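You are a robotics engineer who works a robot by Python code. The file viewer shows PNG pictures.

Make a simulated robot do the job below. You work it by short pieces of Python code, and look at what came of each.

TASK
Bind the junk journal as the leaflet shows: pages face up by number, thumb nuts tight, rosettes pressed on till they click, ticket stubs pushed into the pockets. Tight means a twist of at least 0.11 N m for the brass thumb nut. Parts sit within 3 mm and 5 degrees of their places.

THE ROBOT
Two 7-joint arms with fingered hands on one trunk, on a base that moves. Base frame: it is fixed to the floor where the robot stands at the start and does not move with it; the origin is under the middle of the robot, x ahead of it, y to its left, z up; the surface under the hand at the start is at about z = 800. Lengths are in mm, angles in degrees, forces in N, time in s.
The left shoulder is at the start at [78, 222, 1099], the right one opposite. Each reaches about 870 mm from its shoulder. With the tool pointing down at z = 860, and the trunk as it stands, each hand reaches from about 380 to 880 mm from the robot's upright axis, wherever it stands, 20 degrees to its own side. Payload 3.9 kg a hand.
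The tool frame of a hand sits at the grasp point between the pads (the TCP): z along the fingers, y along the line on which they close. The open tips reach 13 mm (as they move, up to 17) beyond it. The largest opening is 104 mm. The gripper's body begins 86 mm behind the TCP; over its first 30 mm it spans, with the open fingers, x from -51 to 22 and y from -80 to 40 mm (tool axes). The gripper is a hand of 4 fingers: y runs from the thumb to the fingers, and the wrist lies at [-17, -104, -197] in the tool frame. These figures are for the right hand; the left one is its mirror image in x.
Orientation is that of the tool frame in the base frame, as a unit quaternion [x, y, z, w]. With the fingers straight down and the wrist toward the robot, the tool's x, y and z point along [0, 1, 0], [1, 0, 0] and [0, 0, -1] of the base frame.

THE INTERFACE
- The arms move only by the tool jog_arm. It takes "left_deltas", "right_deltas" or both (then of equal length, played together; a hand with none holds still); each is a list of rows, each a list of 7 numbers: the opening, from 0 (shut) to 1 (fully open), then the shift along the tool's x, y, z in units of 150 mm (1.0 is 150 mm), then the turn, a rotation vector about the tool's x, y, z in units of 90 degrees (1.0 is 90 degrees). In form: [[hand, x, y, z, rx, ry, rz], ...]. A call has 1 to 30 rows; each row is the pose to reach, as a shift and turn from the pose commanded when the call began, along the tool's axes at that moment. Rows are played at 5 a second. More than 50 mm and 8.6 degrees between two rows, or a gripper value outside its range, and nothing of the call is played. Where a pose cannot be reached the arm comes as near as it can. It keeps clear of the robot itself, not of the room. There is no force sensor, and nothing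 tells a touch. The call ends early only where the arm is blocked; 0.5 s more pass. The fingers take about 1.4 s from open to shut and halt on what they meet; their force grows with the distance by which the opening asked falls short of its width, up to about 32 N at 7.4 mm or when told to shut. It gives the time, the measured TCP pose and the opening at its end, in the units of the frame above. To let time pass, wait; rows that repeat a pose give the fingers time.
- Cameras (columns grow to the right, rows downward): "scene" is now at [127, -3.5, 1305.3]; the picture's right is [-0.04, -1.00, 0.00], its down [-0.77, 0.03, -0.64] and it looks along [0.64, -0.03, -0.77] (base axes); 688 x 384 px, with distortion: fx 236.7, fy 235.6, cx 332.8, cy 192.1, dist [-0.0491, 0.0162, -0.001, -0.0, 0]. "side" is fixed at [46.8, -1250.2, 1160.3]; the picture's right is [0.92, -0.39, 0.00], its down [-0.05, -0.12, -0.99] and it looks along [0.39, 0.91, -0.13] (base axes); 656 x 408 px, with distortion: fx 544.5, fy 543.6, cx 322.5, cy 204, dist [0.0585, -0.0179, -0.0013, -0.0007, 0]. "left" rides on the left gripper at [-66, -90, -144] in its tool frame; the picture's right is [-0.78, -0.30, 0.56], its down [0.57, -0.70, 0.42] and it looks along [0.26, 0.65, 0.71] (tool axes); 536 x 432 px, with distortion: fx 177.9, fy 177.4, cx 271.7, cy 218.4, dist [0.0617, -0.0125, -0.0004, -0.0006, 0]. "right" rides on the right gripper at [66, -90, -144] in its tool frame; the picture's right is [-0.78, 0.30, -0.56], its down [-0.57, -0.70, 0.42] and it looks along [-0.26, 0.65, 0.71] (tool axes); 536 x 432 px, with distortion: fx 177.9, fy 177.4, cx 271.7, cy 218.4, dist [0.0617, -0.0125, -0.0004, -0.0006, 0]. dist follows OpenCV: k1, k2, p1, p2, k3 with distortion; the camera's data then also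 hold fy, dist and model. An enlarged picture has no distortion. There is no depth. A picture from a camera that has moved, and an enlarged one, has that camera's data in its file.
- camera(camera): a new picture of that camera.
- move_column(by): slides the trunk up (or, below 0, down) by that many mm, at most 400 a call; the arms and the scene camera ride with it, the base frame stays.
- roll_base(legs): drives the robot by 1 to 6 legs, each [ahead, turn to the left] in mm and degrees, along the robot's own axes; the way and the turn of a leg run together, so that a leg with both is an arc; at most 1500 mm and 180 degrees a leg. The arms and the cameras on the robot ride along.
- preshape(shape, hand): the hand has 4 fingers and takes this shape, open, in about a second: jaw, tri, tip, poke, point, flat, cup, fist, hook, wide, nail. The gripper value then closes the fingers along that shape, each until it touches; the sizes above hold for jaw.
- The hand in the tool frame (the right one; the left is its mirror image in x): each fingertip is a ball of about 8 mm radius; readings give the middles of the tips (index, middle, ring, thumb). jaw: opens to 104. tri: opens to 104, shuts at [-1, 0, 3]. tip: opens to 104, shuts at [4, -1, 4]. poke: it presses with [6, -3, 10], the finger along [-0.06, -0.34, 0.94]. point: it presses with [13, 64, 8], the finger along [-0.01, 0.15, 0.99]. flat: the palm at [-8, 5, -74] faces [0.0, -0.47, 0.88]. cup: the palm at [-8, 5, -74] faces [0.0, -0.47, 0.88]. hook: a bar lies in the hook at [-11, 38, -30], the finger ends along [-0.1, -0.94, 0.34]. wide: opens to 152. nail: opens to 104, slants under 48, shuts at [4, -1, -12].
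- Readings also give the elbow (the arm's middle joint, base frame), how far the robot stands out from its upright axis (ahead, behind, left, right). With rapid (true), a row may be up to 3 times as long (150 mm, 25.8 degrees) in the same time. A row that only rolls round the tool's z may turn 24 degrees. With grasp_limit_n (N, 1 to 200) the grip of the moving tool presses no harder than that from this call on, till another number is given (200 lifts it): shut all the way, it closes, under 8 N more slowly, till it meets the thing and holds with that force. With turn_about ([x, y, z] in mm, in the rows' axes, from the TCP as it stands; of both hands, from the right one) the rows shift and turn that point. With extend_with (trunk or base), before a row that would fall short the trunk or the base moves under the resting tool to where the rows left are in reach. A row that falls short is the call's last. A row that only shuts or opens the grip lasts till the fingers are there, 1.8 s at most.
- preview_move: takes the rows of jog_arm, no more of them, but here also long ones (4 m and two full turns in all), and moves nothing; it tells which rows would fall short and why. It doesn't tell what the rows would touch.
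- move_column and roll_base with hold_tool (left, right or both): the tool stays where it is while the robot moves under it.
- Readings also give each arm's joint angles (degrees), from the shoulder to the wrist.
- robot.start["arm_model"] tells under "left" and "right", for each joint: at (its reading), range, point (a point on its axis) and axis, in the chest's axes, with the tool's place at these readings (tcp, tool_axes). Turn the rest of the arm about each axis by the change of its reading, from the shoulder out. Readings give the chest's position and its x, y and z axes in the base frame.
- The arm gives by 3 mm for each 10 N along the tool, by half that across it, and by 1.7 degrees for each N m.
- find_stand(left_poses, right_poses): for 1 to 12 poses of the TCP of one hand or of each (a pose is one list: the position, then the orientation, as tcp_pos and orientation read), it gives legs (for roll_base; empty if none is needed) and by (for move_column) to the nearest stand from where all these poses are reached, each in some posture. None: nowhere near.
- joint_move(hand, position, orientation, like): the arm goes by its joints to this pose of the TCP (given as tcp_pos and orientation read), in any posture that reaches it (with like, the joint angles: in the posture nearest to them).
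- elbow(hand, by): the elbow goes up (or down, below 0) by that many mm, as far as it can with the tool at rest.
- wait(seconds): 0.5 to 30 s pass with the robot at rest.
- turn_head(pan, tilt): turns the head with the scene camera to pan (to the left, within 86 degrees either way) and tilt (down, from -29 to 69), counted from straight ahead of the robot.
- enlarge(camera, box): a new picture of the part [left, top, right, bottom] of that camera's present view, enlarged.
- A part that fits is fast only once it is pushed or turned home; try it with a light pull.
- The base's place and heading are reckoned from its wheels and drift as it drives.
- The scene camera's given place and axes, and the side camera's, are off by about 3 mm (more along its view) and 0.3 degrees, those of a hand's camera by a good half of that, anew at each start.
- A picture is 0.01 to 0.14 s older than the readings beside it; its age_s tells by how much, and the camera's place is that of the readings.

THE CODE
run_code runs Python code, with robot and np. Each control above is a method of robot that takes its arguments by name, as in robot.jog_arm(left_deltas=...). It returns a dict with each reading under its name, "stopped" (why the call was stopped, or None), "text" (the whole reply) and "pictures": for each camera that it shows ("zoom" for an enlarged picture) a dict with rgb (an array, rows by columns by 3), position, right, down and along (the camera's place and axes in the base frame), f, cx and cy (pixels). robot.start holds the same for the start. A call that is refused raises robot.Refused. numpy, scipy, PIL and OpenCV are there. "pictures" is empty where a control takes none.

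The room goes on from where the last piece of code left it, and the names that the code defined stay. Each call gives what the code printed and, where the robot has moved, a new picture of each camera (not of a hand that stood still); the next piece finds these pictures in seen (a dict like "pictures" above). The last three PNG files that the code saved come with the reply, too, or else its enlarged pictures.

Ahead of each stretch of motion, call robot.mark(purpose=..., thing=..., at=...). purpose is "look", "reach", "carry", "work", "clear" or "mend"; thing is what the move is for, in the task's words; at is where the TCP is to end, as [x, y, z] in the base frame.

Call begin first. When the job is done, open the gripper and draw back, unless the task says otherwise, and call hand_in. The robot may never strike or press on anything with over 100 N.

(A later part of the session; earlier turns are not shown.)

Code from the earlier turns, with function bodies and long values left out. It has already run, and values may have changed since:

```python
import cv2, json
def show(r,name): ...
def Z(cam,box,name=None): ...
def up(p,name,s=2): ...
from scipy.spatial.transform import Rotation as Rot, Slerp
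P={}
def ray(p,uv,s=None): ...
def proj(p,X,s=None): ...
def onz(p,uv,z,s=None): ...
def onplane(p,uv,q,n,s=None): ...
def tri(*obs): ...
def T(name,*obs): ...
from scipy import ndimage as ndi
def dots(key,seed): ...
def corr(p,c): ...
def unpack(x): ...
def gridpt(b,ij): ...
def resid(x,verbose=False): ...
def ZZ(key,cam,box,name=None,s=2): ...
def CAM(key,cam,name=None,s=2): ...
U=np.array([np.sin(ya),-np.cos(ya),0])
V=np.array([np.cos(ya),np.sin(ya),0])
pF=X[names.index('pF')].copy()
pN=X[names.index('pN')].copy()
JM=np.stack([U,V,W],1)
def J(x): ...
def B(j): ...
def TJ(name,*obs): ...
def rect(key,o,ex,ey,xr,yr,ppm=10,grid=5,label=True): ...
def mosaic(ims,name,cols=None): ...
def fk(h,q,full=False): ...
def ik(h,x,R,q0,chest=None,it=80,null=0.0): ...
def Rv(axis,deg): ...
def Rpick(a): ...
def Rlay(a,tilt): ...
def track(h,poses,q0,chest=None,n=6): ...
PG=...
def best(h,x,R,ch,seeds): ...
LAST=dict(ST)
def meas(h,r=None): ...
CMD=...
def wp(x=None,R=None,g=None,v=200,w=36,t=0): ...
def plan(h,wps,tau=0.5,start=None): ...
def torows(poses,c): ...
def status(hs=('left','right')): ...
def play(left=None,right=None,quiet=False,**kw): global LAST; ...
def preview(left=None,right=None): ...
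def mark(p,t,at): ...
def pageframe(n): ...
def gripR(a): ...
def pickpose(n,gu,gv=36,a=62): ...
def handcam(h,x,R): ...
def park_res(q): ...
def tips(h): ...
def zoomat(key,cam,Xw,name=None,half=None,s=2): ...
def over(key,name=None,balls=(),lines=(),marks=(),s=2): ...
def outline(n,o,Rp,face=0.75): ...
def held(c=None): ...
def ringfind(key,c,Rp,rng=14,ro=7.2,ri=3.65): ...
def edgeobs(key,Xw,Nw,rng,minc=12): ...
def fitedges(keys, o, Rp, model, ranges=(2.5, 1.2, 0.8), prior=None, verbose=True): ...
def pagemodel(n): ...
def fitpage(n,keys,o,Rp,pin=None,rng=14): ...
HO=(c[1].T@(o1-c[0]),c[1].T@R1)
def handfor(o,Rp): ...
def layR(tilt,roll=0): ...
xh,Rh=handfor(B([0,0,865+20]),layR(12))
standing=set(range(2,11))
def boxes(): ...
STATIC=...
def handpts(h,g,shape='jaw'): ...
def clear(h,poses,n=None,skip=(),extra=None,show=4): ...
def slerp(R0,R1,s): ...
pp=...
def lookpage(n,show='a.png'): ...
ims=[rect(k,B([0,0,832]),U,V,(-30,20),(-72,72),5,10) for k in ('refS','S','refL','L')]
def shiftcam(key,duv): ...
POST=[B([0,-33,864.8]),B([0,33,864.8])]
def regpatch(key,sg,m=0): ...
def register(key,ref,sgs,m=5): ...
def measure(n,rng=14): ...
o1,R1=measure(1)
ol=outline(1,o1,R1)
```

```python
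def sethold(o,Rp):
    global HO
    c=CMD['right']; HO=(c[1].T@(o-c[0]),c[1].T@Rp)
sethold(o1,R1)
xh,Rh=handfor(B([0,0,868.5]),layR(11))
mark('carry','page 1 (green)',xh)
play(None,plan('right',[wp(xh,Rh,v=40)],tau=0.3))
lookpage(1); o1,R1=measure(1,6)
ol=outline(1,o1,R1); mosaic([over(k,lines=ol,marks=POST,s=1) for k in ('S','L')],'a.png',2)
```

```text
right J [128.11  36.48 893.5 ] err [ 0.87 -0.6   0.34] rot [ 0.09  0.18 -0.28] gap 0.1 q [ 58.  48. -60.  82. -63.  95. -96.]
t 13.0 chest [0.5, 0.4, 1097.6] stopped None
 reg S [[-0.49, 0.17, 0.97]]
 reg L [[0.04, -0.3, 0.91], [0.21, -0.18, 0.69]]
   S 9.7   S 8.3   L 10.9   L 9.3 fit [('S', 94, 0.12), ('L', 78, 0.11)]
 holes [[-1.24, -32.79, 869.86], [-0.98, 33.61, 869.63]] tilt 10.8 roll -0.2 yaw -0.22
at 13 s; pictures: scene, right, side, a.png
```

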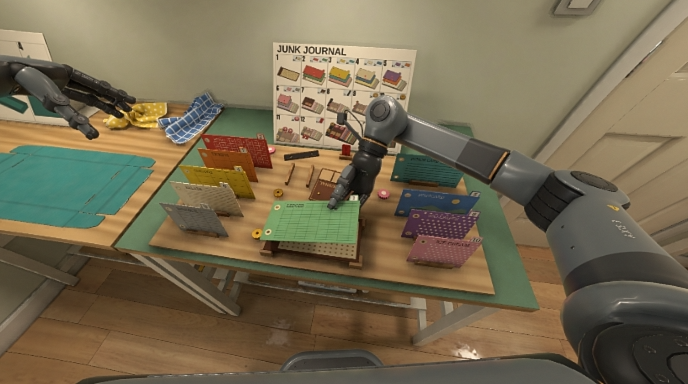

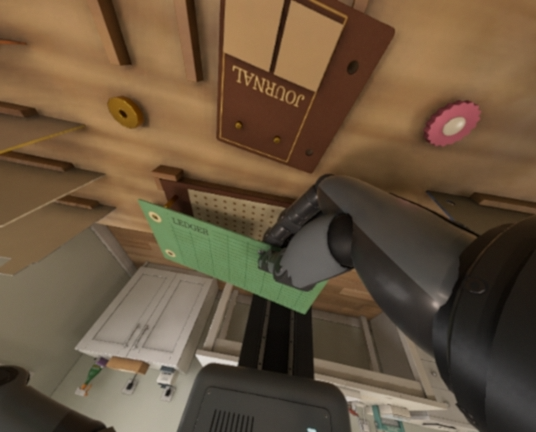

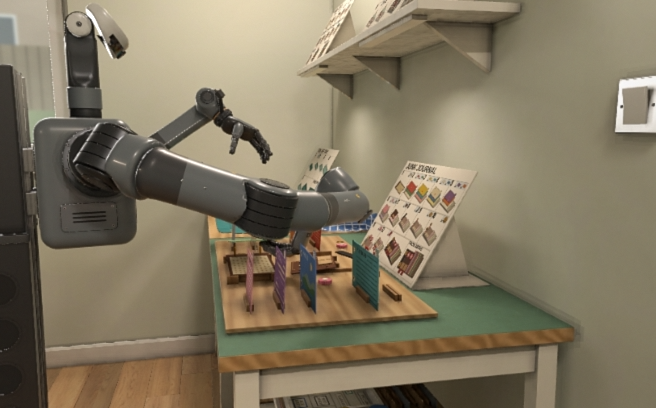

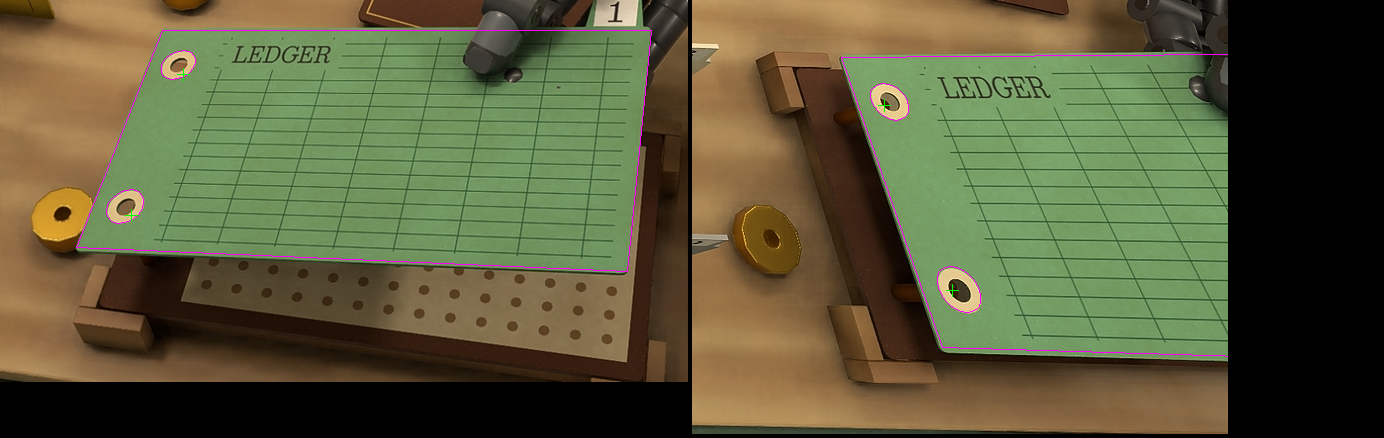

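```python
sethold(o1,R1)
x1,Rh=handfor(B([0,0,867.5]),layR(10.8)); x2,_=handfor(B([0,0,858]),layR(10.8))
mark('carry','page 1 (green)',x2)
play(None,plan('right',[wp(x1,Rh,v=15,t=0.3),wp(x2,v=18)],tau=0.2))
lookpage(1); o1,R1=measure(1,6)
ol=outline(1,o1,R1); mosaic([over(k,lines=ol,marks=POST,s=1) for k in ('S','L')],'a.png',2)
```

```text
right J [129.2   35.57 881.4 ] err [ 1.01 -1.52 -0.25] rot [-0.12  0.13  0.19] gap 0.1 q [ 58.  47. -61.  81. -64.  95. -97.]
t 14.5 chest [0.5, 0.4, 1097.6] stopped None
 reg S [[-0.56, -0.01, 0.9]]
 reg L [[0.1, -0.37, 0.92], [0.3, -0.21, 0.68]]
   S 4.0   S 3.8   L 5.2   L 5.1 fit [('S', 92, 0.11), ('L', 75, 0.11)]
 holes [[0.11, -33.3, 859.72], [-0.0, 33.1, 859.8]] tilt 9.9 roll 0.1 yaw 0.10
at 15 s; pictures: scene, right, side, a.png
```

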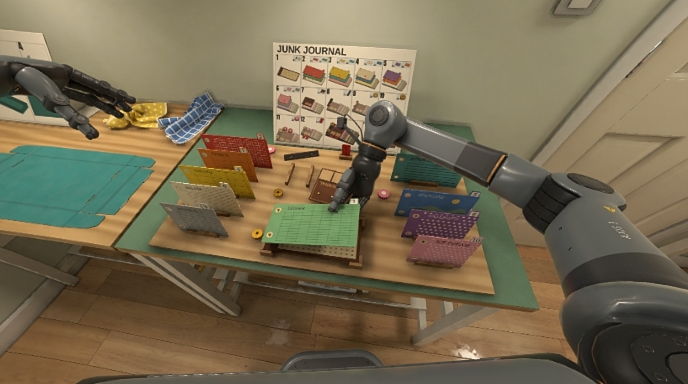

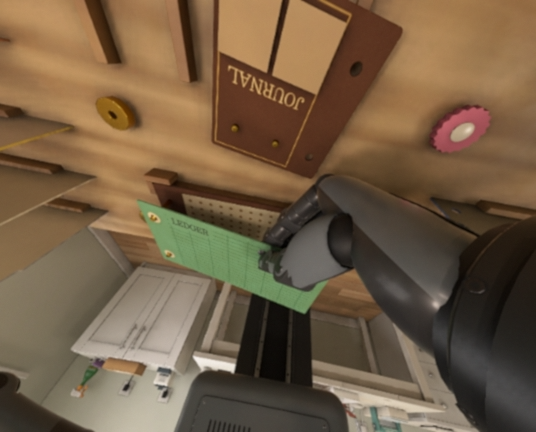

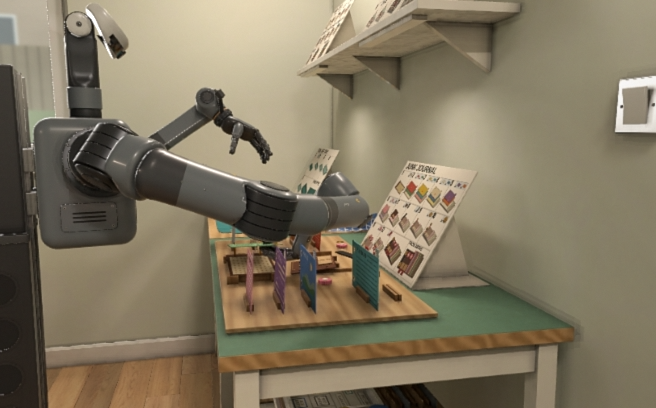

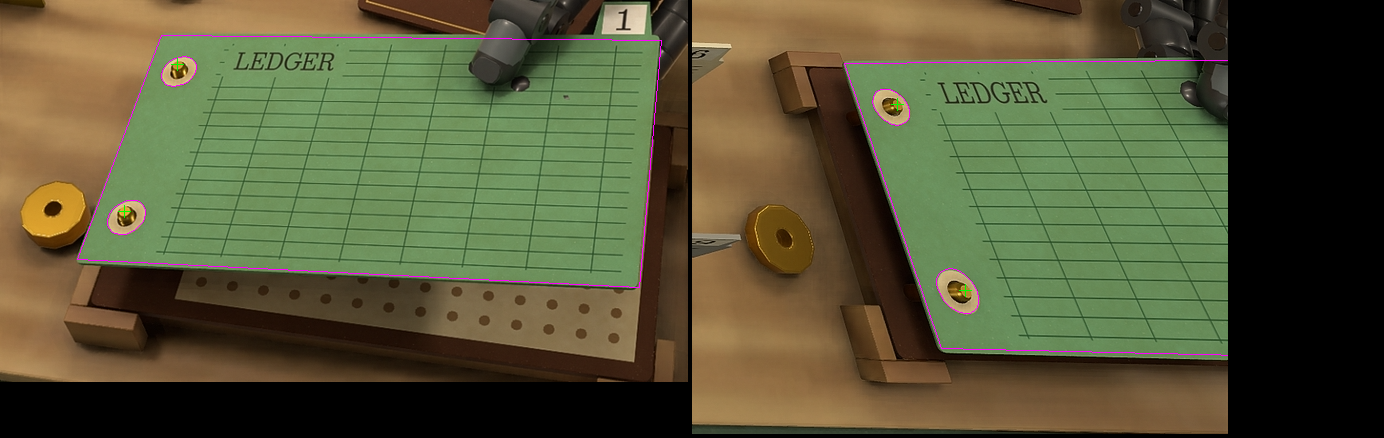

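```python
c=CMD['right']; x3=c[0]-[0,0,9]; x4=x3-c[1][:,2]*62+[0,0,2]
p1=plan('right',[wp(x3,v=25)],tau=0.2); p2=plan('right',[wp(g=0.11,t=0.4),wp(x4,v=70)],tau=0.3,start=p1[-1])
clear('right',p1+p2)
mark('carry','page 1 (green)',x3); play(None,p1,quiet=True)
mark('clear','page 1 (green)',x4); play(None,p2)
def checkflat(n,name='a.png'):
    o=B([0,0,831.2+1.5*n-.75]); ol=outline(n,o,JM)
    zoomat('S','scene',np.vstack([ol[0],B([[-25,-68,831]])])); zoomat('L','left',np.vstack([ol[1],ol[2],B([[-25,-68,831],[-25,68,831],[60,0,831]])]))
    register('S','refS',[-1]); register('L','refL',[-1,1])
    o,Rp=fitpage(n,['S','L'],o,JM,rng=10); Mj=JM.T@Rp
    print(' lies: holes',J(np.array([o+Rp@[0,s_,0] for s_ in (-33.2,33.2)])).round(2).tolist(),'tilt %.1f roll %.1f'%(np.degrees(np.arcsin(Mj[2,0])),np.degrees(np.arcsin(Mj[2,1]))))
    ol=outline(n,o,Rp); mosaic([over(k,lines=ol,s=1) for k in ('S','L')],name,2); return J(o)[2]
checkflat(1)
```

```text
clear: [(('hand', 'cover'), -2, 6, 2), (('hand', 'cradle'), 4, 4, 7), (('hand', 'p3'), 14, 11, 21), (('hand', 'plate'), 19, 5, 2)]
right J [158.09  91.17 883.5 ] err [ 0.78  0.37 -1.71] rot [-0.22  0.26  0.19] gap 9.8 q [  61.   46.  -61.   68.  -64.  101. -105.]
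t 18.1 chest [0.5, 0.4, 1097.6] stopped None
 reg S [[-0.49, 0.2, 0.98]]
 reg L [[0.02, -0.25, 0.96], [0.14, -0.16, 0.68]]
   S 0.9   S 0.9   L 1.0   L 1.0 fit [('S', 84, 0.1), ('L', 76, 0.12)]
 lies: holes [[0.57, -32.36, 831.64], [-0.28, 34.03, 831.37]] tilt -0.5 roll -0.2
at 18 s; pictures: scene, right, side, a.png
```

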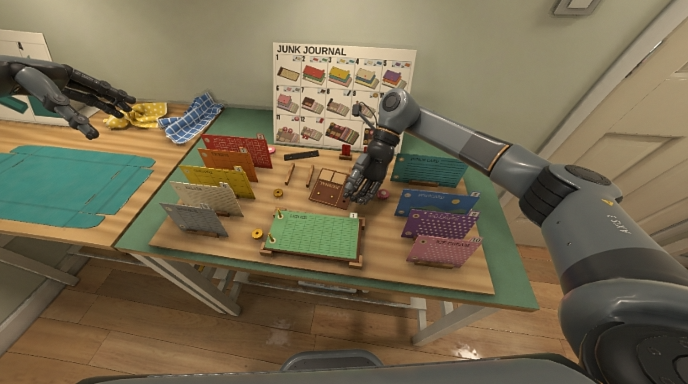

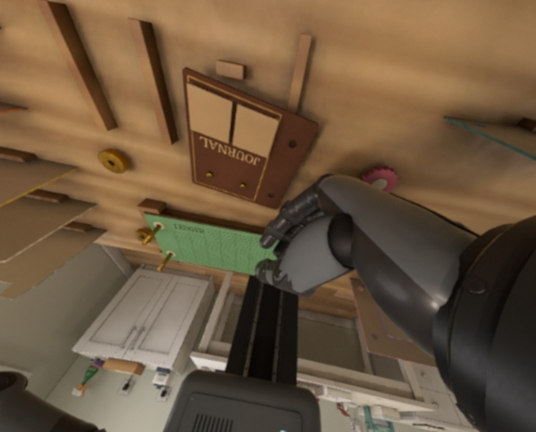

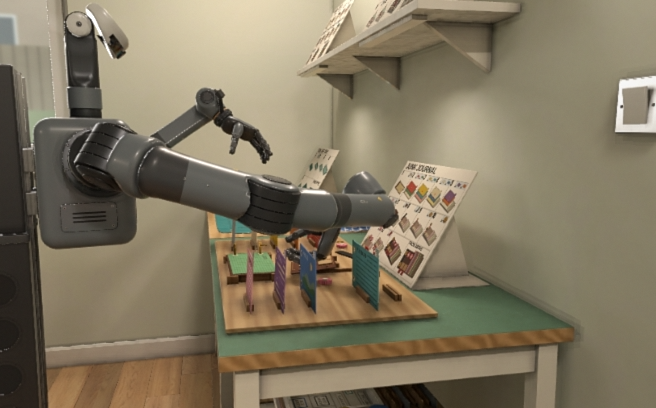

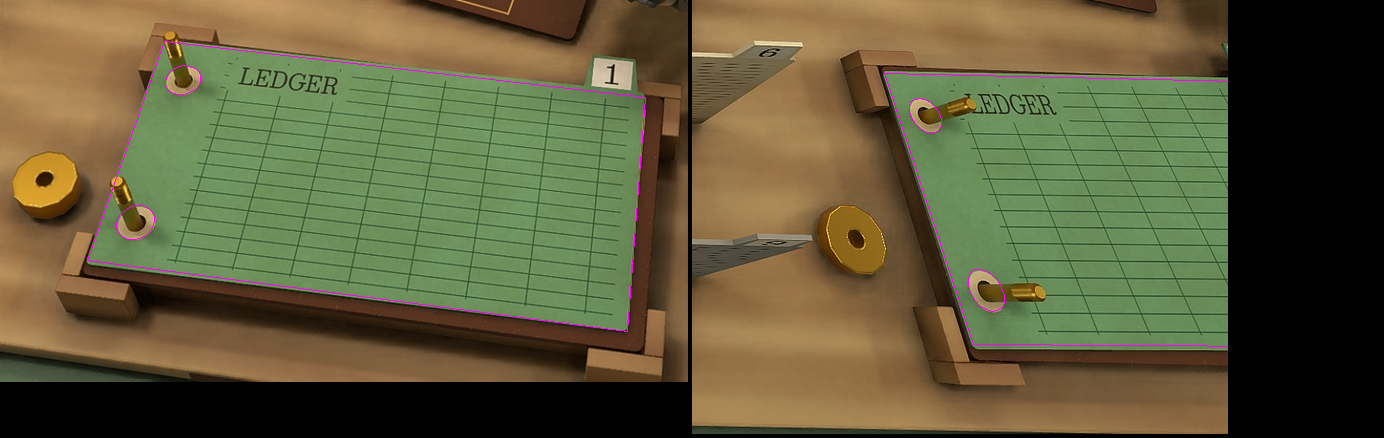

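```python
del STATIC['cover']; STATIC.update({'cover1':([52,92,813],[172,130,828]),'cover2':([55,130,813],[176,160,830]),'cover3':([58,160,813],[180,212,838]),'posts':([-3,-36,813],[3,36,865])})
Gn=gripR(62); nomHO=lambda gu,gv,a: (gripR(a).T@(-np.array([gu,gv,0.])),gripR(a).T)
h0=nomHO(130,36,62); DEV=HO[1]@h0[1].T; print('in-hand deviation',Rot.from_matrix(DEV).as_rotvec(degrees=True),HO[0]-DEV@h0[0])
DT=HO[0]-DEV@h0[0]
def planpage(n,gu,a=62,gv=36,via=None,hover=11,tilt=11,lift=108):
    global HO,CUR
    xg,Rg=pickpose(n,gu,gv,a); o,Rp=pageframe(n); c=CMD['right']; pre=xg-Rg[:,2]*48
    w=[wp(c[0]+[0,0,70]+5*V,slerp(c[1],Rg,.15),0.2,v=170),wp(pre+[0,0,25],Rg,0.3,v=220,w=40)] if via is None else via(pre,Rg)
    p1=plan('right',w+[wp(pre,Rg,0.28,v=120),wp(xg,Rg,0.22,v=80)],tau=0.5)+[(xg,Rg,0.0)]
    h0=nomHO(gu,gv,a); HO=(DEV@h0[0]+DT,DEV@h0[1]); xh,Rh=handfor(B([0,0,865+hover]),layR(tilt))
    x1=xg+Rp[:,1]*24; x2=xg+[0,0,lift]; d=xh-x2; d[2]=0; d/=np.linalg.norm(d)
    p2=plan('right',[wp(x1,v=80),wp(x2,v=170),wp(x2+[0,0,25]+40*d,slerp(Rg,Rh,.15),v=170),wp(xh+[0,0,65]-30*d,Rh,v=220,w=40),wp(xh+[0,0,12],v=130),wp(xh,v=50)],tau=0.5,start=p1[-1])
    m1=clear('right',p1,skip=('p%d'%n,'tab%d'%n)); m2=clear('right',p2[2:],n,skip=('p%d'%n,'tab%d'%n,'posts','plate','table'))
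    idx=np.unique(np.linspace(0,len(p1+p2)-1,30).round().astype(int))
    r=robot.preview_move(right_deltas=torows([(p1+p2)[i] for i in idx],c)); print(len(p1),len(p2),r['text'].split('\n')[0])
    CUR=dict(n=n,p1=p1,p2=p2,xg=xg,xh=xh,tilt=tilt,ok=min(m1,m2)>5 and 'every row' in r['text']); return CUR['ok']
planpage(2,125)
```

```text
in-hand deviation [ 4.62 -1.47  4.7 ] [-0.17 -0.89  1.05]
 clear: [(('hand', 'p3'), 19, 0, 21), (('hand', 'cover2'), 21, 0, 2), (('hand', 'cover3'), 22, 0, 3), (('hand', 'cover1'), 23, 0, 2)]
 clear: [(('page', 'tab6'), 6, 9, 1), (('page', 'tab4'), 9, 7, 4), (('page', 'tab7'), 12, 4, 8), (('page', 'p6'), 18, 10, 0)]
19 21 every row is in reach
at 18 s; pictures: scene, side
```

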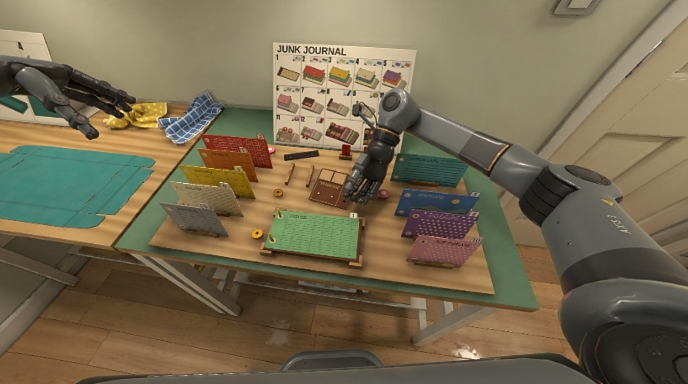

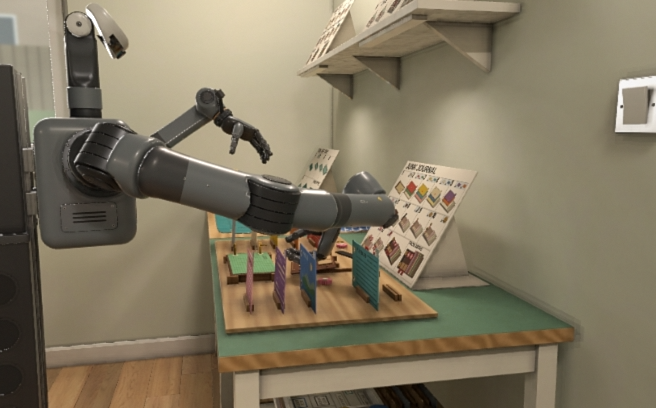

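```python
def planpage(n,gu,a=62,gv=36,via=None,hover=11,tilt=11,lift=112,side=90,rise=22,top=75):
    global HO,CUR
    xg,Rg=pickpose(n,gu,gv,a); o,Rp=pageframe(n); c=CMD['right']; pre=xg-Rg[:,2]*48
    w=[wp(c[0]+[0,0,70]+5*V,slerp(c[1],Rg,.15),0.2,v=170),wp(pre+[0,0,25],Rg,0.3,v=220,w=40)] if via is None else via(pre,Rg)
    p1=plan('right',w+[wp(pre,Rg,0.28,v=120),wp(xg,Rg,0.22,v=80)],tau=0.5)+[(xg,Rg,0.0)]
    h0=nomHO(gu,gv,a); HO=(DEV@h0[0]+DT,DEV@h0[1]); xh,Rh=handfor(B([0,0,865+hover]),layR(tilt))
    x1=xg+Rp[:,1]*24; x2=xg+[0,0,lift]; d=U*np.sign((xh-x2)@U)
    p2=plan('right',[wp(x1,v=80),wp(x2,v=170),wp(x2+[0,0,rise]+side*d,slerp(Rg,Rh,.25),v=190),wp(xh+[0,0,top]+15*V,Rh,v=220,w=40),wp(xh+[0,0,12],v=130),wp(xh,v=50)],tau=0.5,start=p1[-1])
    m1=clear('right',p1,skip=('p%d'%n,'tab%d'%n)); m2=clear('right',p2[2:],n,skip=('p%d'%n,'tab%d'%n,'posts','plate','table'))
    idx=np.unique(np.linspace(0,len(p1+p2)-1,30).round().astype(int))
    r=robot.preview_move(right_deltas=torows([(p1+p2)[i] for i in idx],c)); print(len(p1),len(p2),r['text'].split('\n')[0])
    CUR=dict(n=n,p1=p1,p2=p2,xg=xg,xh=xh,tilt=tilt,h0=h0,ok=min(m1,m2)>11 and 'every row' in r['text']); return CUR['ok']
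def pname(n): return 'page %d (%s)'%(n,PG[n]['c'])
def grab():
    n=CUR['n']; assert CUR['ok']; mark('reach',pname(n),CUR['xg']); play(None,CUR['p1']); print(LAST['right_fingertips'])
    ol=outline(n,*pageframe(n)); tp=tips('right')
    zoomat('G','right',ol[0]); zoomat('G2','scene',np.vstack([ol[0],tp])); mosaic([over(k,lines=ol,balls=[(t,8) for t in tp],s=1) for k in ('G','G2')],'g.png')
def carry():
    n=CUR['n']; mark('carry',pname(n),CUR['xh']); play(None,CUR['p2']); standing.discard(n); return seepage()
def seepage(rng=14):
    global o1,R1
    n=CUR['n']; lookpage(n); o1,R1=measure(n,rng); ol=outline(n,o1,R1); mosaic([over(k,lines=ol,marks=POST,s=1) for k in ('S','L')],'a.png',2)
if planpage(2,125): grab()
```

```text
clear: [(('hand', 'p3'), 19, 0, 21), (('hand', 'cover2'), 21, 0, 2), (('hand', 'cover3'), 22, 0, 3), (('hand', 'cover1'), 23, 0, 2)]
 clear: [(('page', 'tab4'), 13, 8, 0), (('page', 'tab7'), 18, 6, 3), (('page', 'tab6'), 26, 10, 0), (('page', 'p4'), 27, 8, 0)]
19 21 every row is in reach
right J [-136.43  216.6   900.3 ] err [ 0.07 -1.46  0.18] rot [-0.28 -0.06  0.24] gap 0.0 q [  89.   14.  -73.   54. -118.   55.  -94.]
t 23.3 chest [0.7, 0.5, 1097.6] stopped None
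[[7.5, 5.7, 2.9], [-10.7, 5.4, 4.2], [-30.3, 6.0, 1.2], [0.7, -5.7, 2.5]]
at 23 s; pictures: scene, right, side, g.png
```

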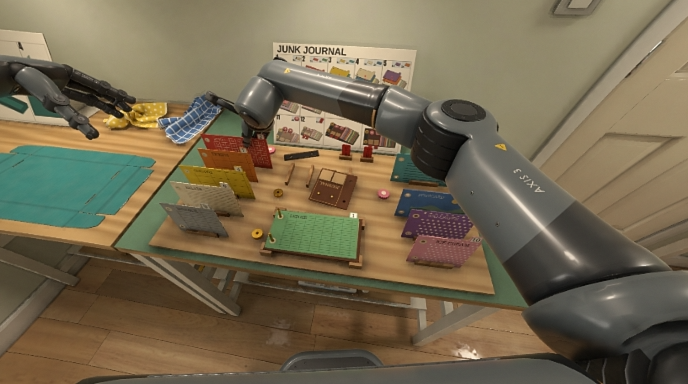

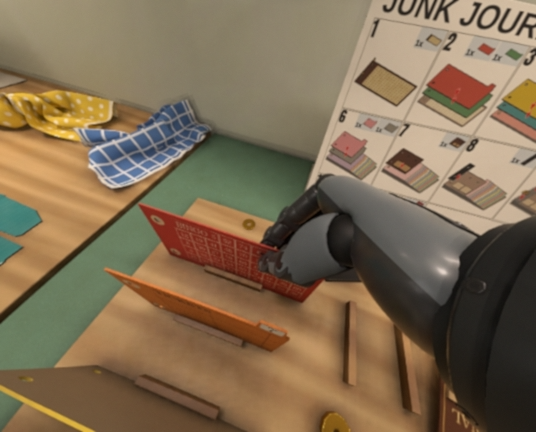

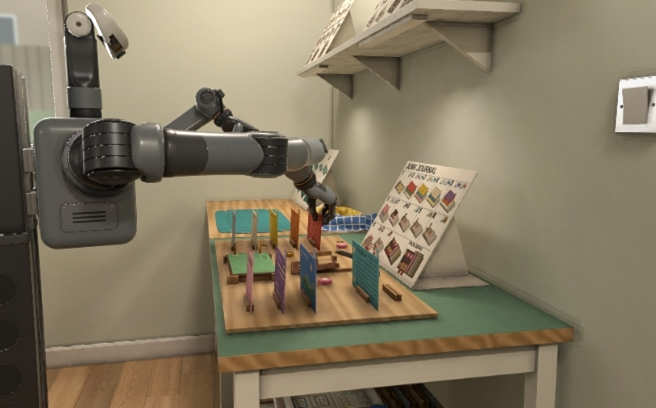

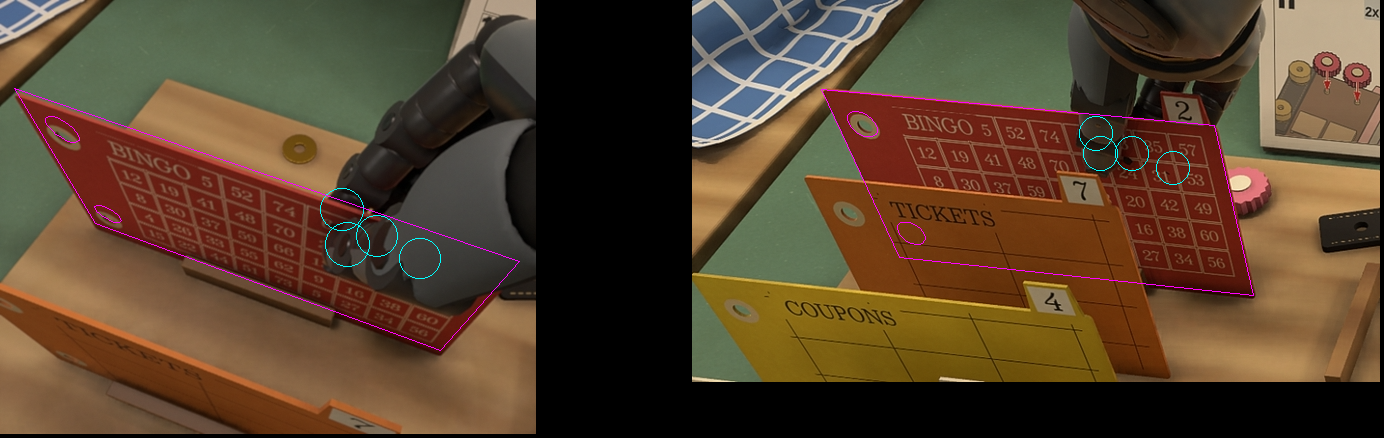

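```python
zoomat('w2a','right',B([[-186,298,815]]))
carry()
```

```text
right J [124.77  35.84 898.9 ] err [ 1.57 -1.25 -0.24] rot [ 0.08 -0.23  0.21] gap 0.0 q [ 57.  46. -56.  81. -66.  98. -94.]
t 28.0 chest [0.5, 0.4, 1097.6] stopped None
 reg S [[-0.65, 0.19, 0.95]]
 reg L [[-0.17, -0.21, 0.94], [-0.05, -0.11, 0.67]]
   S 8.6   S 8.6   L 10.4   L 10.1 fit [('S', 93, 0.12), ('L', 72, 0.12)]
 holes [[5.7, -35.15, 869.75], [4.97, 31.24, 869.88]] tilt 13.7 roll 0.1 yaw 0.63
at 28 s; pictures: scene, right, side, a.png
```

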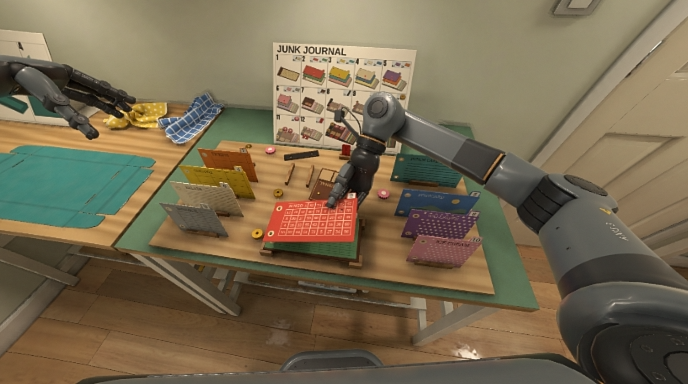

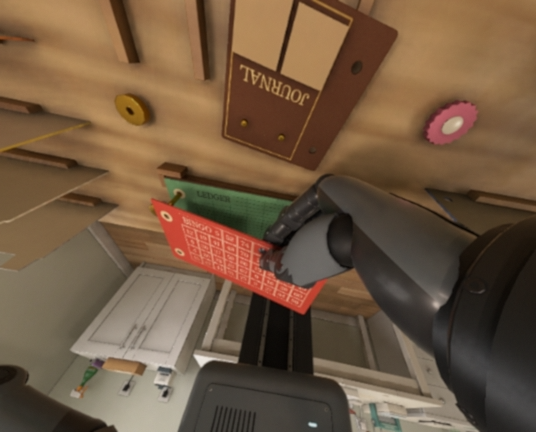

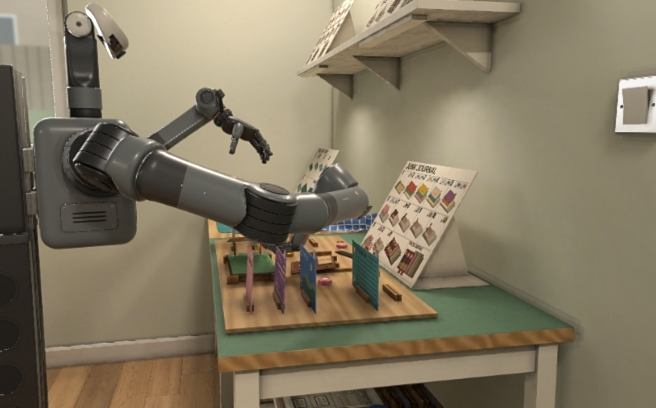

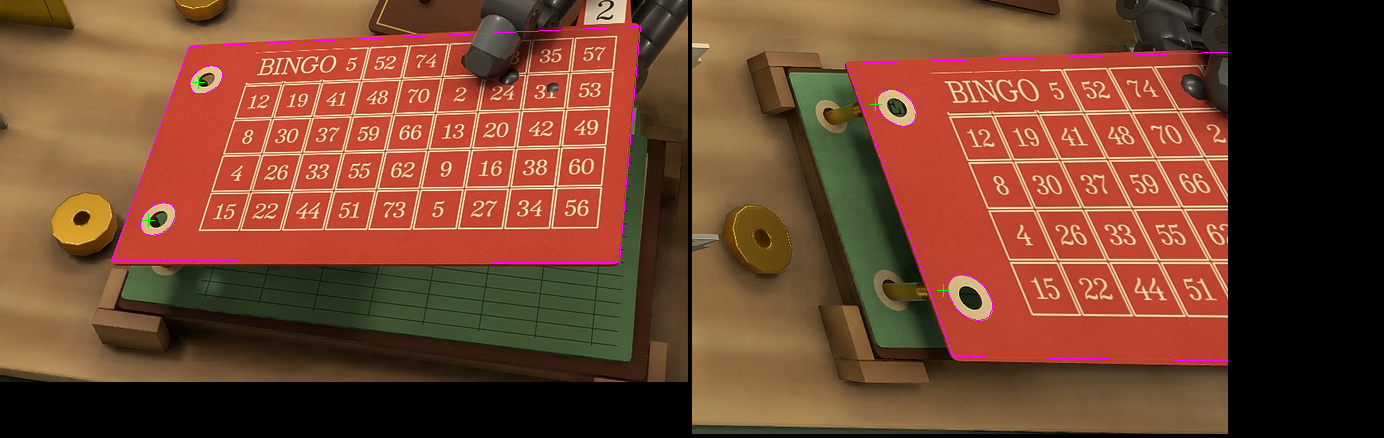

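```python
def align(z=868.8,tilt=None):
    sethold(o1,R1); h0=CUR['h0']; D_=HO[1]@h0[1].T; print(' dev',Rot.from_matrix(D_).as_rotvec(degrees=True),HO[0]-D_@h0[0])
    if tilt: CUR['tilt']=tilt
    xh,Rh=handfor(B([0,0,z]),layR(CUR['tilt'])); mark('carry',pname(CUR['n']),xh)
    play(None,plan('right',[wp(xh,Rh,v=35,w=10)],tau=0.3)); seepage(6)
def thread(z=856):
    sethold(o1,R1); t=np.degrees(np.arcsin(R1[2,0])); z0=min(J(o1)[2],867.8)
    x1,Rh=handfor(B([0,0,z0]),layR(t)); x2,_=handfor(B([0,0,z]),layR(t)); mark('carry',pname(CUR['n']),x2)
    play(None,plan('right',[wp(x1,Rh,v=15,t=0.3),wp(x2,v=20)],tau=0.2)); seepage(6)
def release(down=6,back=62,up=2,g=0.11):
    n=CUR['n']; c=CMD['right']; x3=c[0]-[0,0,down]; x4=x3-c[1][:,2]*back+[0,0,up]
    p1=plan('right',[wp(x3,v=25)],tau=0.2) if down else []; p2=plan('right',[wp(g=g,t=0.4),wp(x4,v=70)],tau=0.3,start=p1[-1] if down else None)
    assert clear('right',p1+p2,skip=('posts',))>2
    if down: mark('carry',pname(n),x3); play(None,p1,quiet=True)
    mark('clear',pname(n),x4); play(None,p2); checkflat(n)
align(tilt=12)
```

```text
dev [ 3.15 -2.21  6.89] [-3.67  0.05 -0.02]
right J [119.95  37.06 894.8 ] err [ 0.88 -0.74  0.18] rot [-0.03 -0.05 -0.03] gap 0.0 q [ 56.  45. -56.  81. -66.  96. -95.]
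t 28.9 chest [0.5, 0.4, 1097.6] stopped None
 reg S [[-0.5, 0.03, 0.95]]
 reg L [[0.05, -0.37, 0.92], [0.24, -0.24, 0.67]]
   S 9.4   S 9.1   L 10.4   L 10.0 fit [('S', 94, 0.13), ('L', 73, 0.12)]
 holes [[-0.41, -32.53, 868.54], [-0.2, 33.87, 868.54]] tilt 12.1 roll 0.0 yaw -0.18
at 29 s; pictures: scene, right, side, a.png
```

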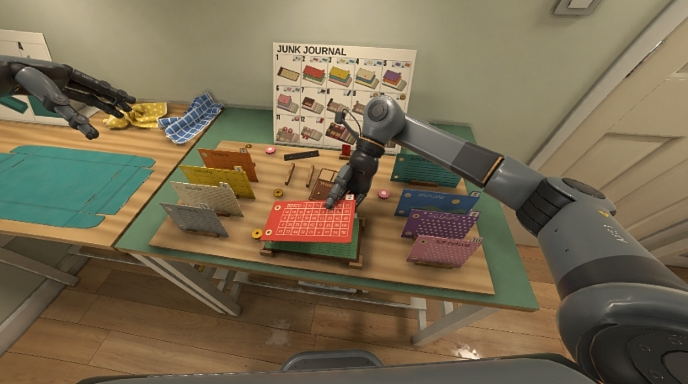

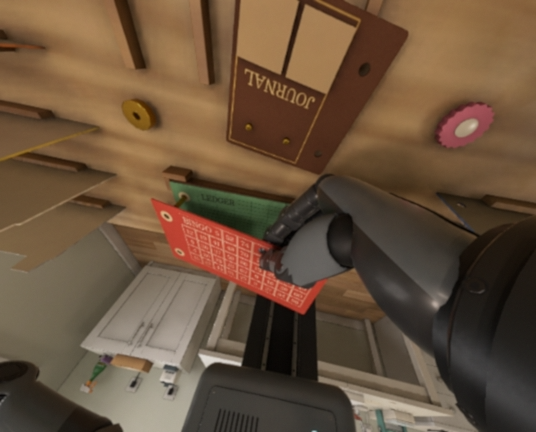

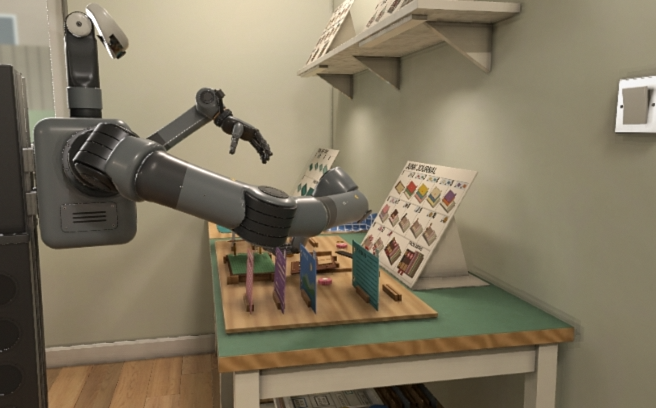

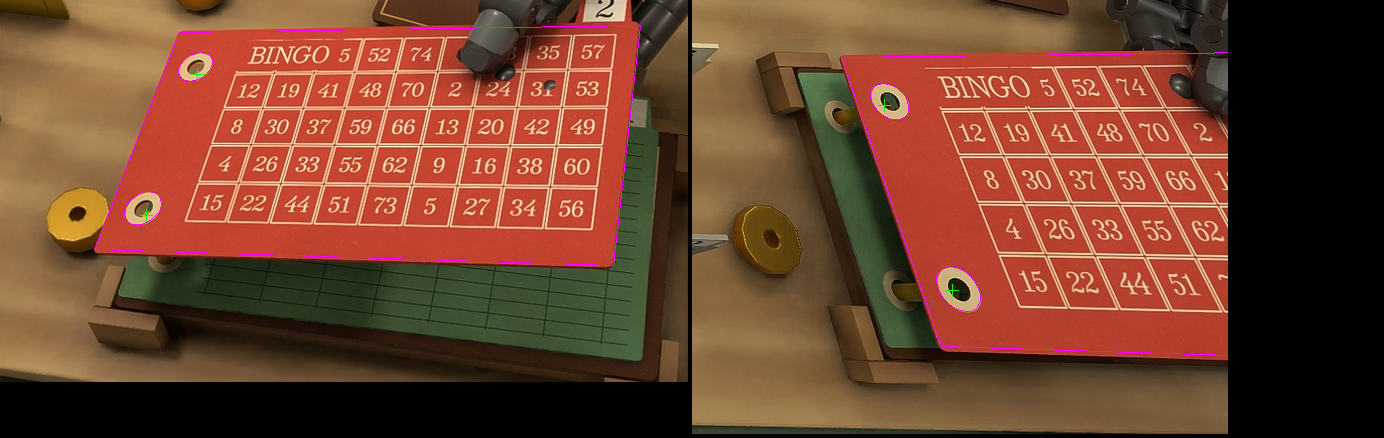

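```python
def threaded():
    hs=J(np.array([o1+R1@[0,s_,0] for s_ in (-33.2,33.2)])); return hs[:,2].max()<860 and np.abs(hs[:,0]).max()<1.5 and abs(hs[:,1].mean())<1.5
thread(852)
if threaded(): release(down=0)
```

```text
right J [120.17  37.   878.2 ] err [ 0.91 -0.51  0.12] rot [-0.01  0.06 -0.09] gap 0.0 q [ 55.  45. -57.  80. -67.  95. -96.]
t 30.5 chest [0.5, 0.2, 1097.6] stopped None
 reg S [[-0.48, 0.08, 0.9]]
 reg L [[0.02, -0.22, 0.92], [0.17, -0.14, 0.61]]
   S 1.4   S 1.3   L 1.5   L 1.3 fit [('S', 85, 0.12), ('L', 67, 0.13)]
 holes [[-0.48, -32.69, 853.03], [-0.46, 33.7, 852.14]] tilt 11.9 roll -0.8 yaw -0.01
 clear: [(('hand', 'cradle'), 8, 2, 12), (('hand', 'cover1'), 11, 3, 2), (('hand', 'cover2'), 17, 6, 2), (('hand', 'cover3'), 19, 7, 3)]
right J [149.12  89.66 891.7 ] err [ 0.05 -1.35  1.93] rot [-0.03 -0.05 -0.21] gap 11.5 q [  58.   45.  -56.   68.  -66.  102. -104.]
t 33.4 chest [0.4, 0.3, 1097.6] stopped None
 reg S [[-0.49, 0.09, 0.96]]
 reg L [[0.0, -0.2, 0.97], [0.12, -0.11, 0.66]]
   S 1.2   S 1.2   L 1.3   L 1.3 fit [('S', 86, 0.12), ('L', 67, 0.12)]
 lies: holes [[0.43, -32.36, 833.21], [-0.55, 34.03, 832.96]] tilt -0.7 roll -0.2
at 33 s; pictures: scene, right, side, a.png
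```

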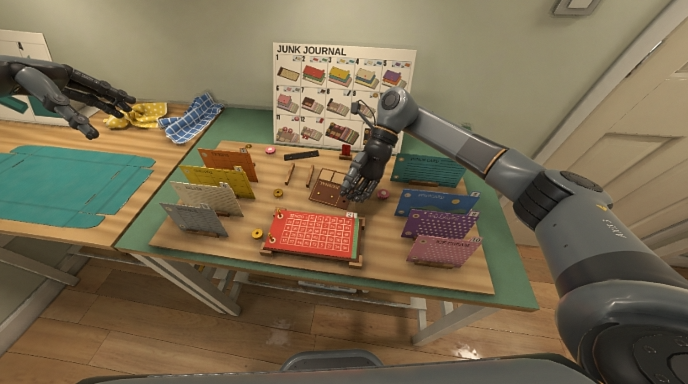

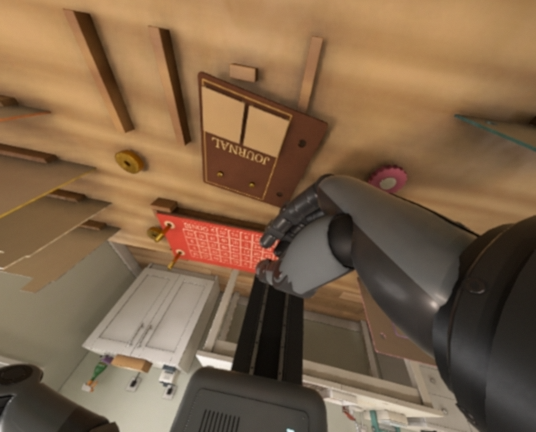

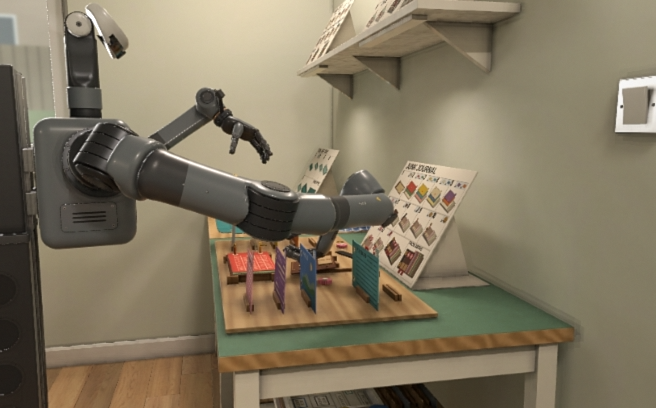

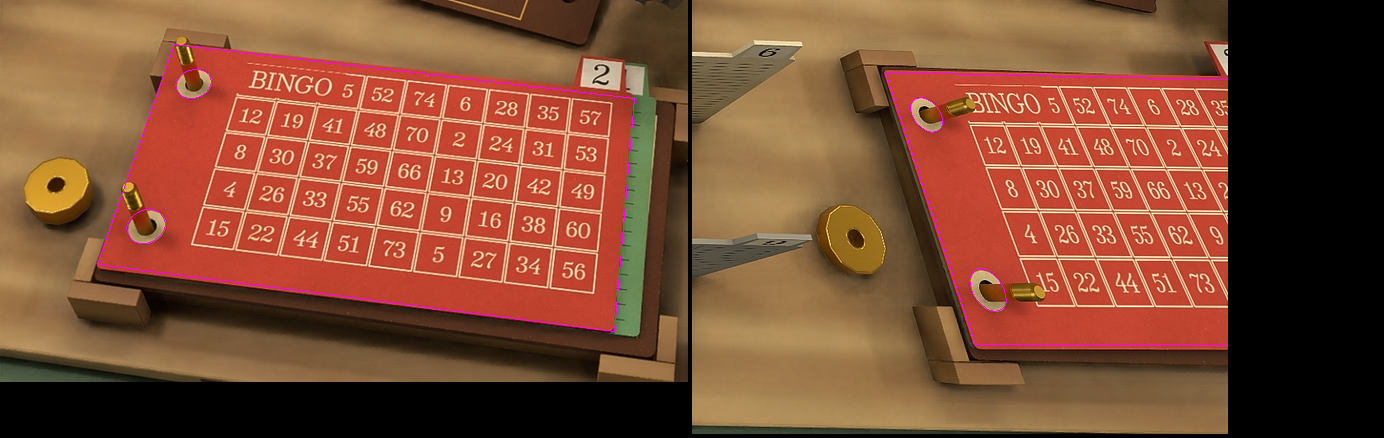

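```python
DEV=Rot.from_rotvec([3.9,-1.8,5.8],degrees=True).as_matrix(); DT=np.array([-1.5,-0.4,0.5])
if planpage(3,122,hover=15,tilt=12,side=50,top=70): grab()
```

```text
clear: [(('hand', 'cover2'), 25, 0, 2), (('hand', 'cover3'), 26, 0, 3), (('hand', 'cover1'), 27, 0, 2), (('hand', 'rails'), 35, 0, 2)]
 clear: [(('hand', 'cradle'), 37, 19, 7), (('page', 'p5'), 40, 8, 8), (('hand', 'cover1'), 40, 19, 2), (('page', 'cradle'), 45, 19, 0)]
19 22 every row is in reach
right J [403.4  211.46 900.6 ] err [ 1.4  -0.59  0.3 ] rot [ 0.03 -0.06  0.18] gap 0.2 q [  15.  102.  -30.  104.  -68.   28. -156.]
t 38.7 chest [0.5, 0.3, 1097.6] stopped None
[[7.1, 5.4, 4.3], [-10.9, 6.4, 3.2], [-30.1, 5.3, 0.7], [-0.2, -6.4, 3.5]]
at 39 s; pictures: scene, right, side, g.png
```

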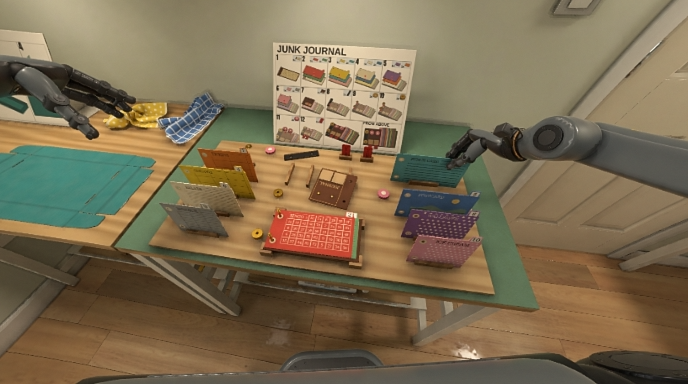

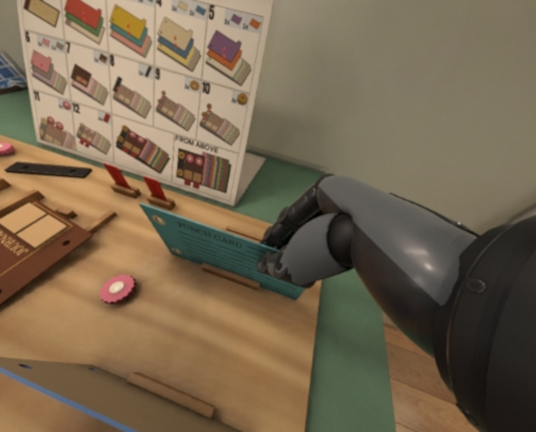

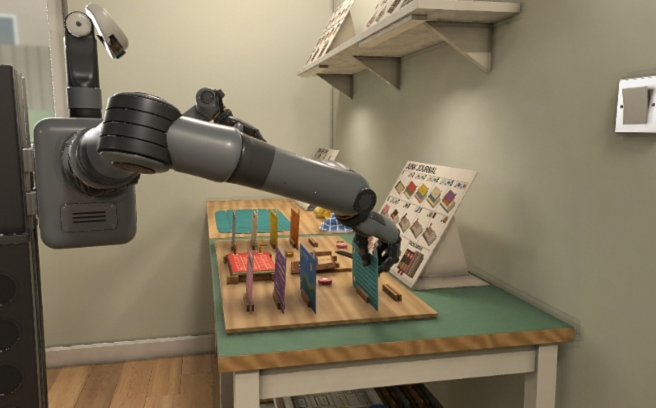

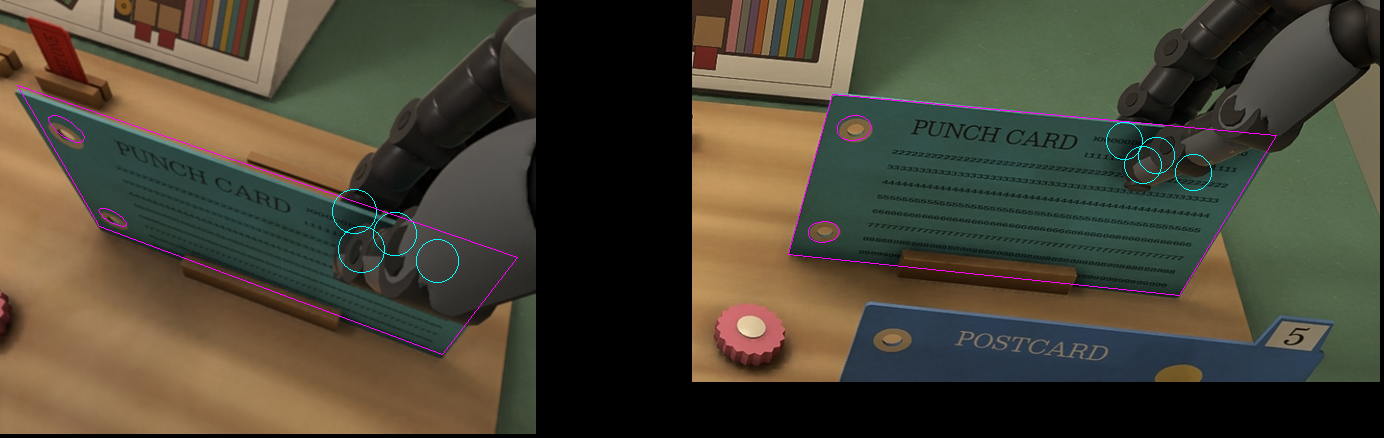

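```python
def holeerr():
    hs=J(np.array([o1+R1@[0,s_,0] for s_ in (-33.2,33.2)])); return max(np.abs(hs[:,0]).max(),abs(hs[:,1].mean())),hs[:,2]
def lay(z=852,back=62,tilt=None):
    e,zz=holeerr()
    if e>12 or zz.min()<866 or zz.max()>895: print('unexpected'); return
    for k in range(2):
        align(tilt=tilt); e,zz=holeerr()
        if e<1.6 and zz.min()>866: break
    else: print('not aligned'); return
    thread(z)
    if threaded(): release(down=0,back=back)
    else: print('not threaded')
carry(); lay()
```

```text
right J [119.34  36.03 905.6 ] err [ 1.01 -1.18  0.66] rot [-0.07  0.21  0.03] gap 0.2 q [ 56.  44. -54.  81. -67.  99. -93.]
t 43.4 chest [0.5, 0.3, 1097.6] stopped None
 reg S [[-0.43, 0.21, 0.96]]
 reg L [[0.11, -0.19, 0.93], [0.27, -0.07, 0.67]]
   S 8.5   S 8.0   L 9.8   L 9.2 fit [('S', 89, 0.12), ('L', 75, 0.11)]
 holes [[0.5, -33.66, 876.84], [-0.04, 32.74, 877.74]] tilt 12.2 roll 0.8 yaw 0.47
 dev [ 3.05 -2.13  5.59] [-1.13  1.28  0.73]
right J [119.2   36.21 894.8 ] err [ 0.68 -0.87 -0.64] rot [ 0.19 -0.21  0.01] gap 0.2 q [ 55.  44. -54.  80. -68.  98. -93.]
t 44.4 chest [0.5, 0.4, 1097.6] stopped None
 reg S [[-0.6, 0.1, 0.93]]
 reg L [[-0.1, -0.22, 0.91], [0.09, -0.09, 0.66]]
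   S 9.0   S 8.2   L 10.1   L 9.2 fit [('S', 87, 0.11), ('L', 78, 0.11)]
 holes [[-0.25, -32.68, 868.1], [-0.2, 33.71, 868.45]] tilt 12.4 roll 0.3 yaw -0.04
right J [119.79  36.32 879.8 ] err [ 1.07 -0.46  0.83] rot [ 0.03  0.16 -0.08] gap 0.2 q [ 54.  44. -55.  79. -68.  97. -95.]
t 46.1 chest [0.6, 0.4, 1097.6] stopped None
 reg S [[-0.57, 0.26, 0.89]]
 reg L [[-0.1, -0.15, 0.89], [0.04, -0.08, 0.61]]
   S 1.4   S 1.0   L 1.4   L 1.3 fit [('S', 81, 0.12), ('L', 69, 0.16)]
 holes [[-0.29, -32.96, 853.51], [-0.05, 33.44, 853.21]] tilt 11.9 roll -0.3 yaw -0.20
 clear: [(('hand', 'cradle'), 9, 2, 7), (('hand', 'cover1'), 12, 3, 2), (('hand', 'cover2'), 18, 6, 2), (('hand', 'cover3'), 19, 7, 3)]
right J [149.26  89.99 890.7 ] err [ 0.69 -0.33  0.4 ] rot [-0.03  0.11 -0.16] gap 11.1 q [  58.   44.  -55.   68.  -67.  103. -103.]
t 48.9 chest [0.5, 0.4, 1097.6] stopped None
 reg S [[-0.49, 0.16, 0.97]]
 reg L [[0.04, -0.18, 0.96], [0.2, -0.09, 0.65]]
   S 1.0   S 1.0   L 1.1   L 1.1 fit [('S', 84, 0.11), ('L', 74, 0.13)]
 lies: holes [[0.53, -32.35, 834.6], [-0.35, 34.04, 834.33]] tilt -0.6 roll -0.2
at 49 s; pictures: scene, right, side, a.png
```

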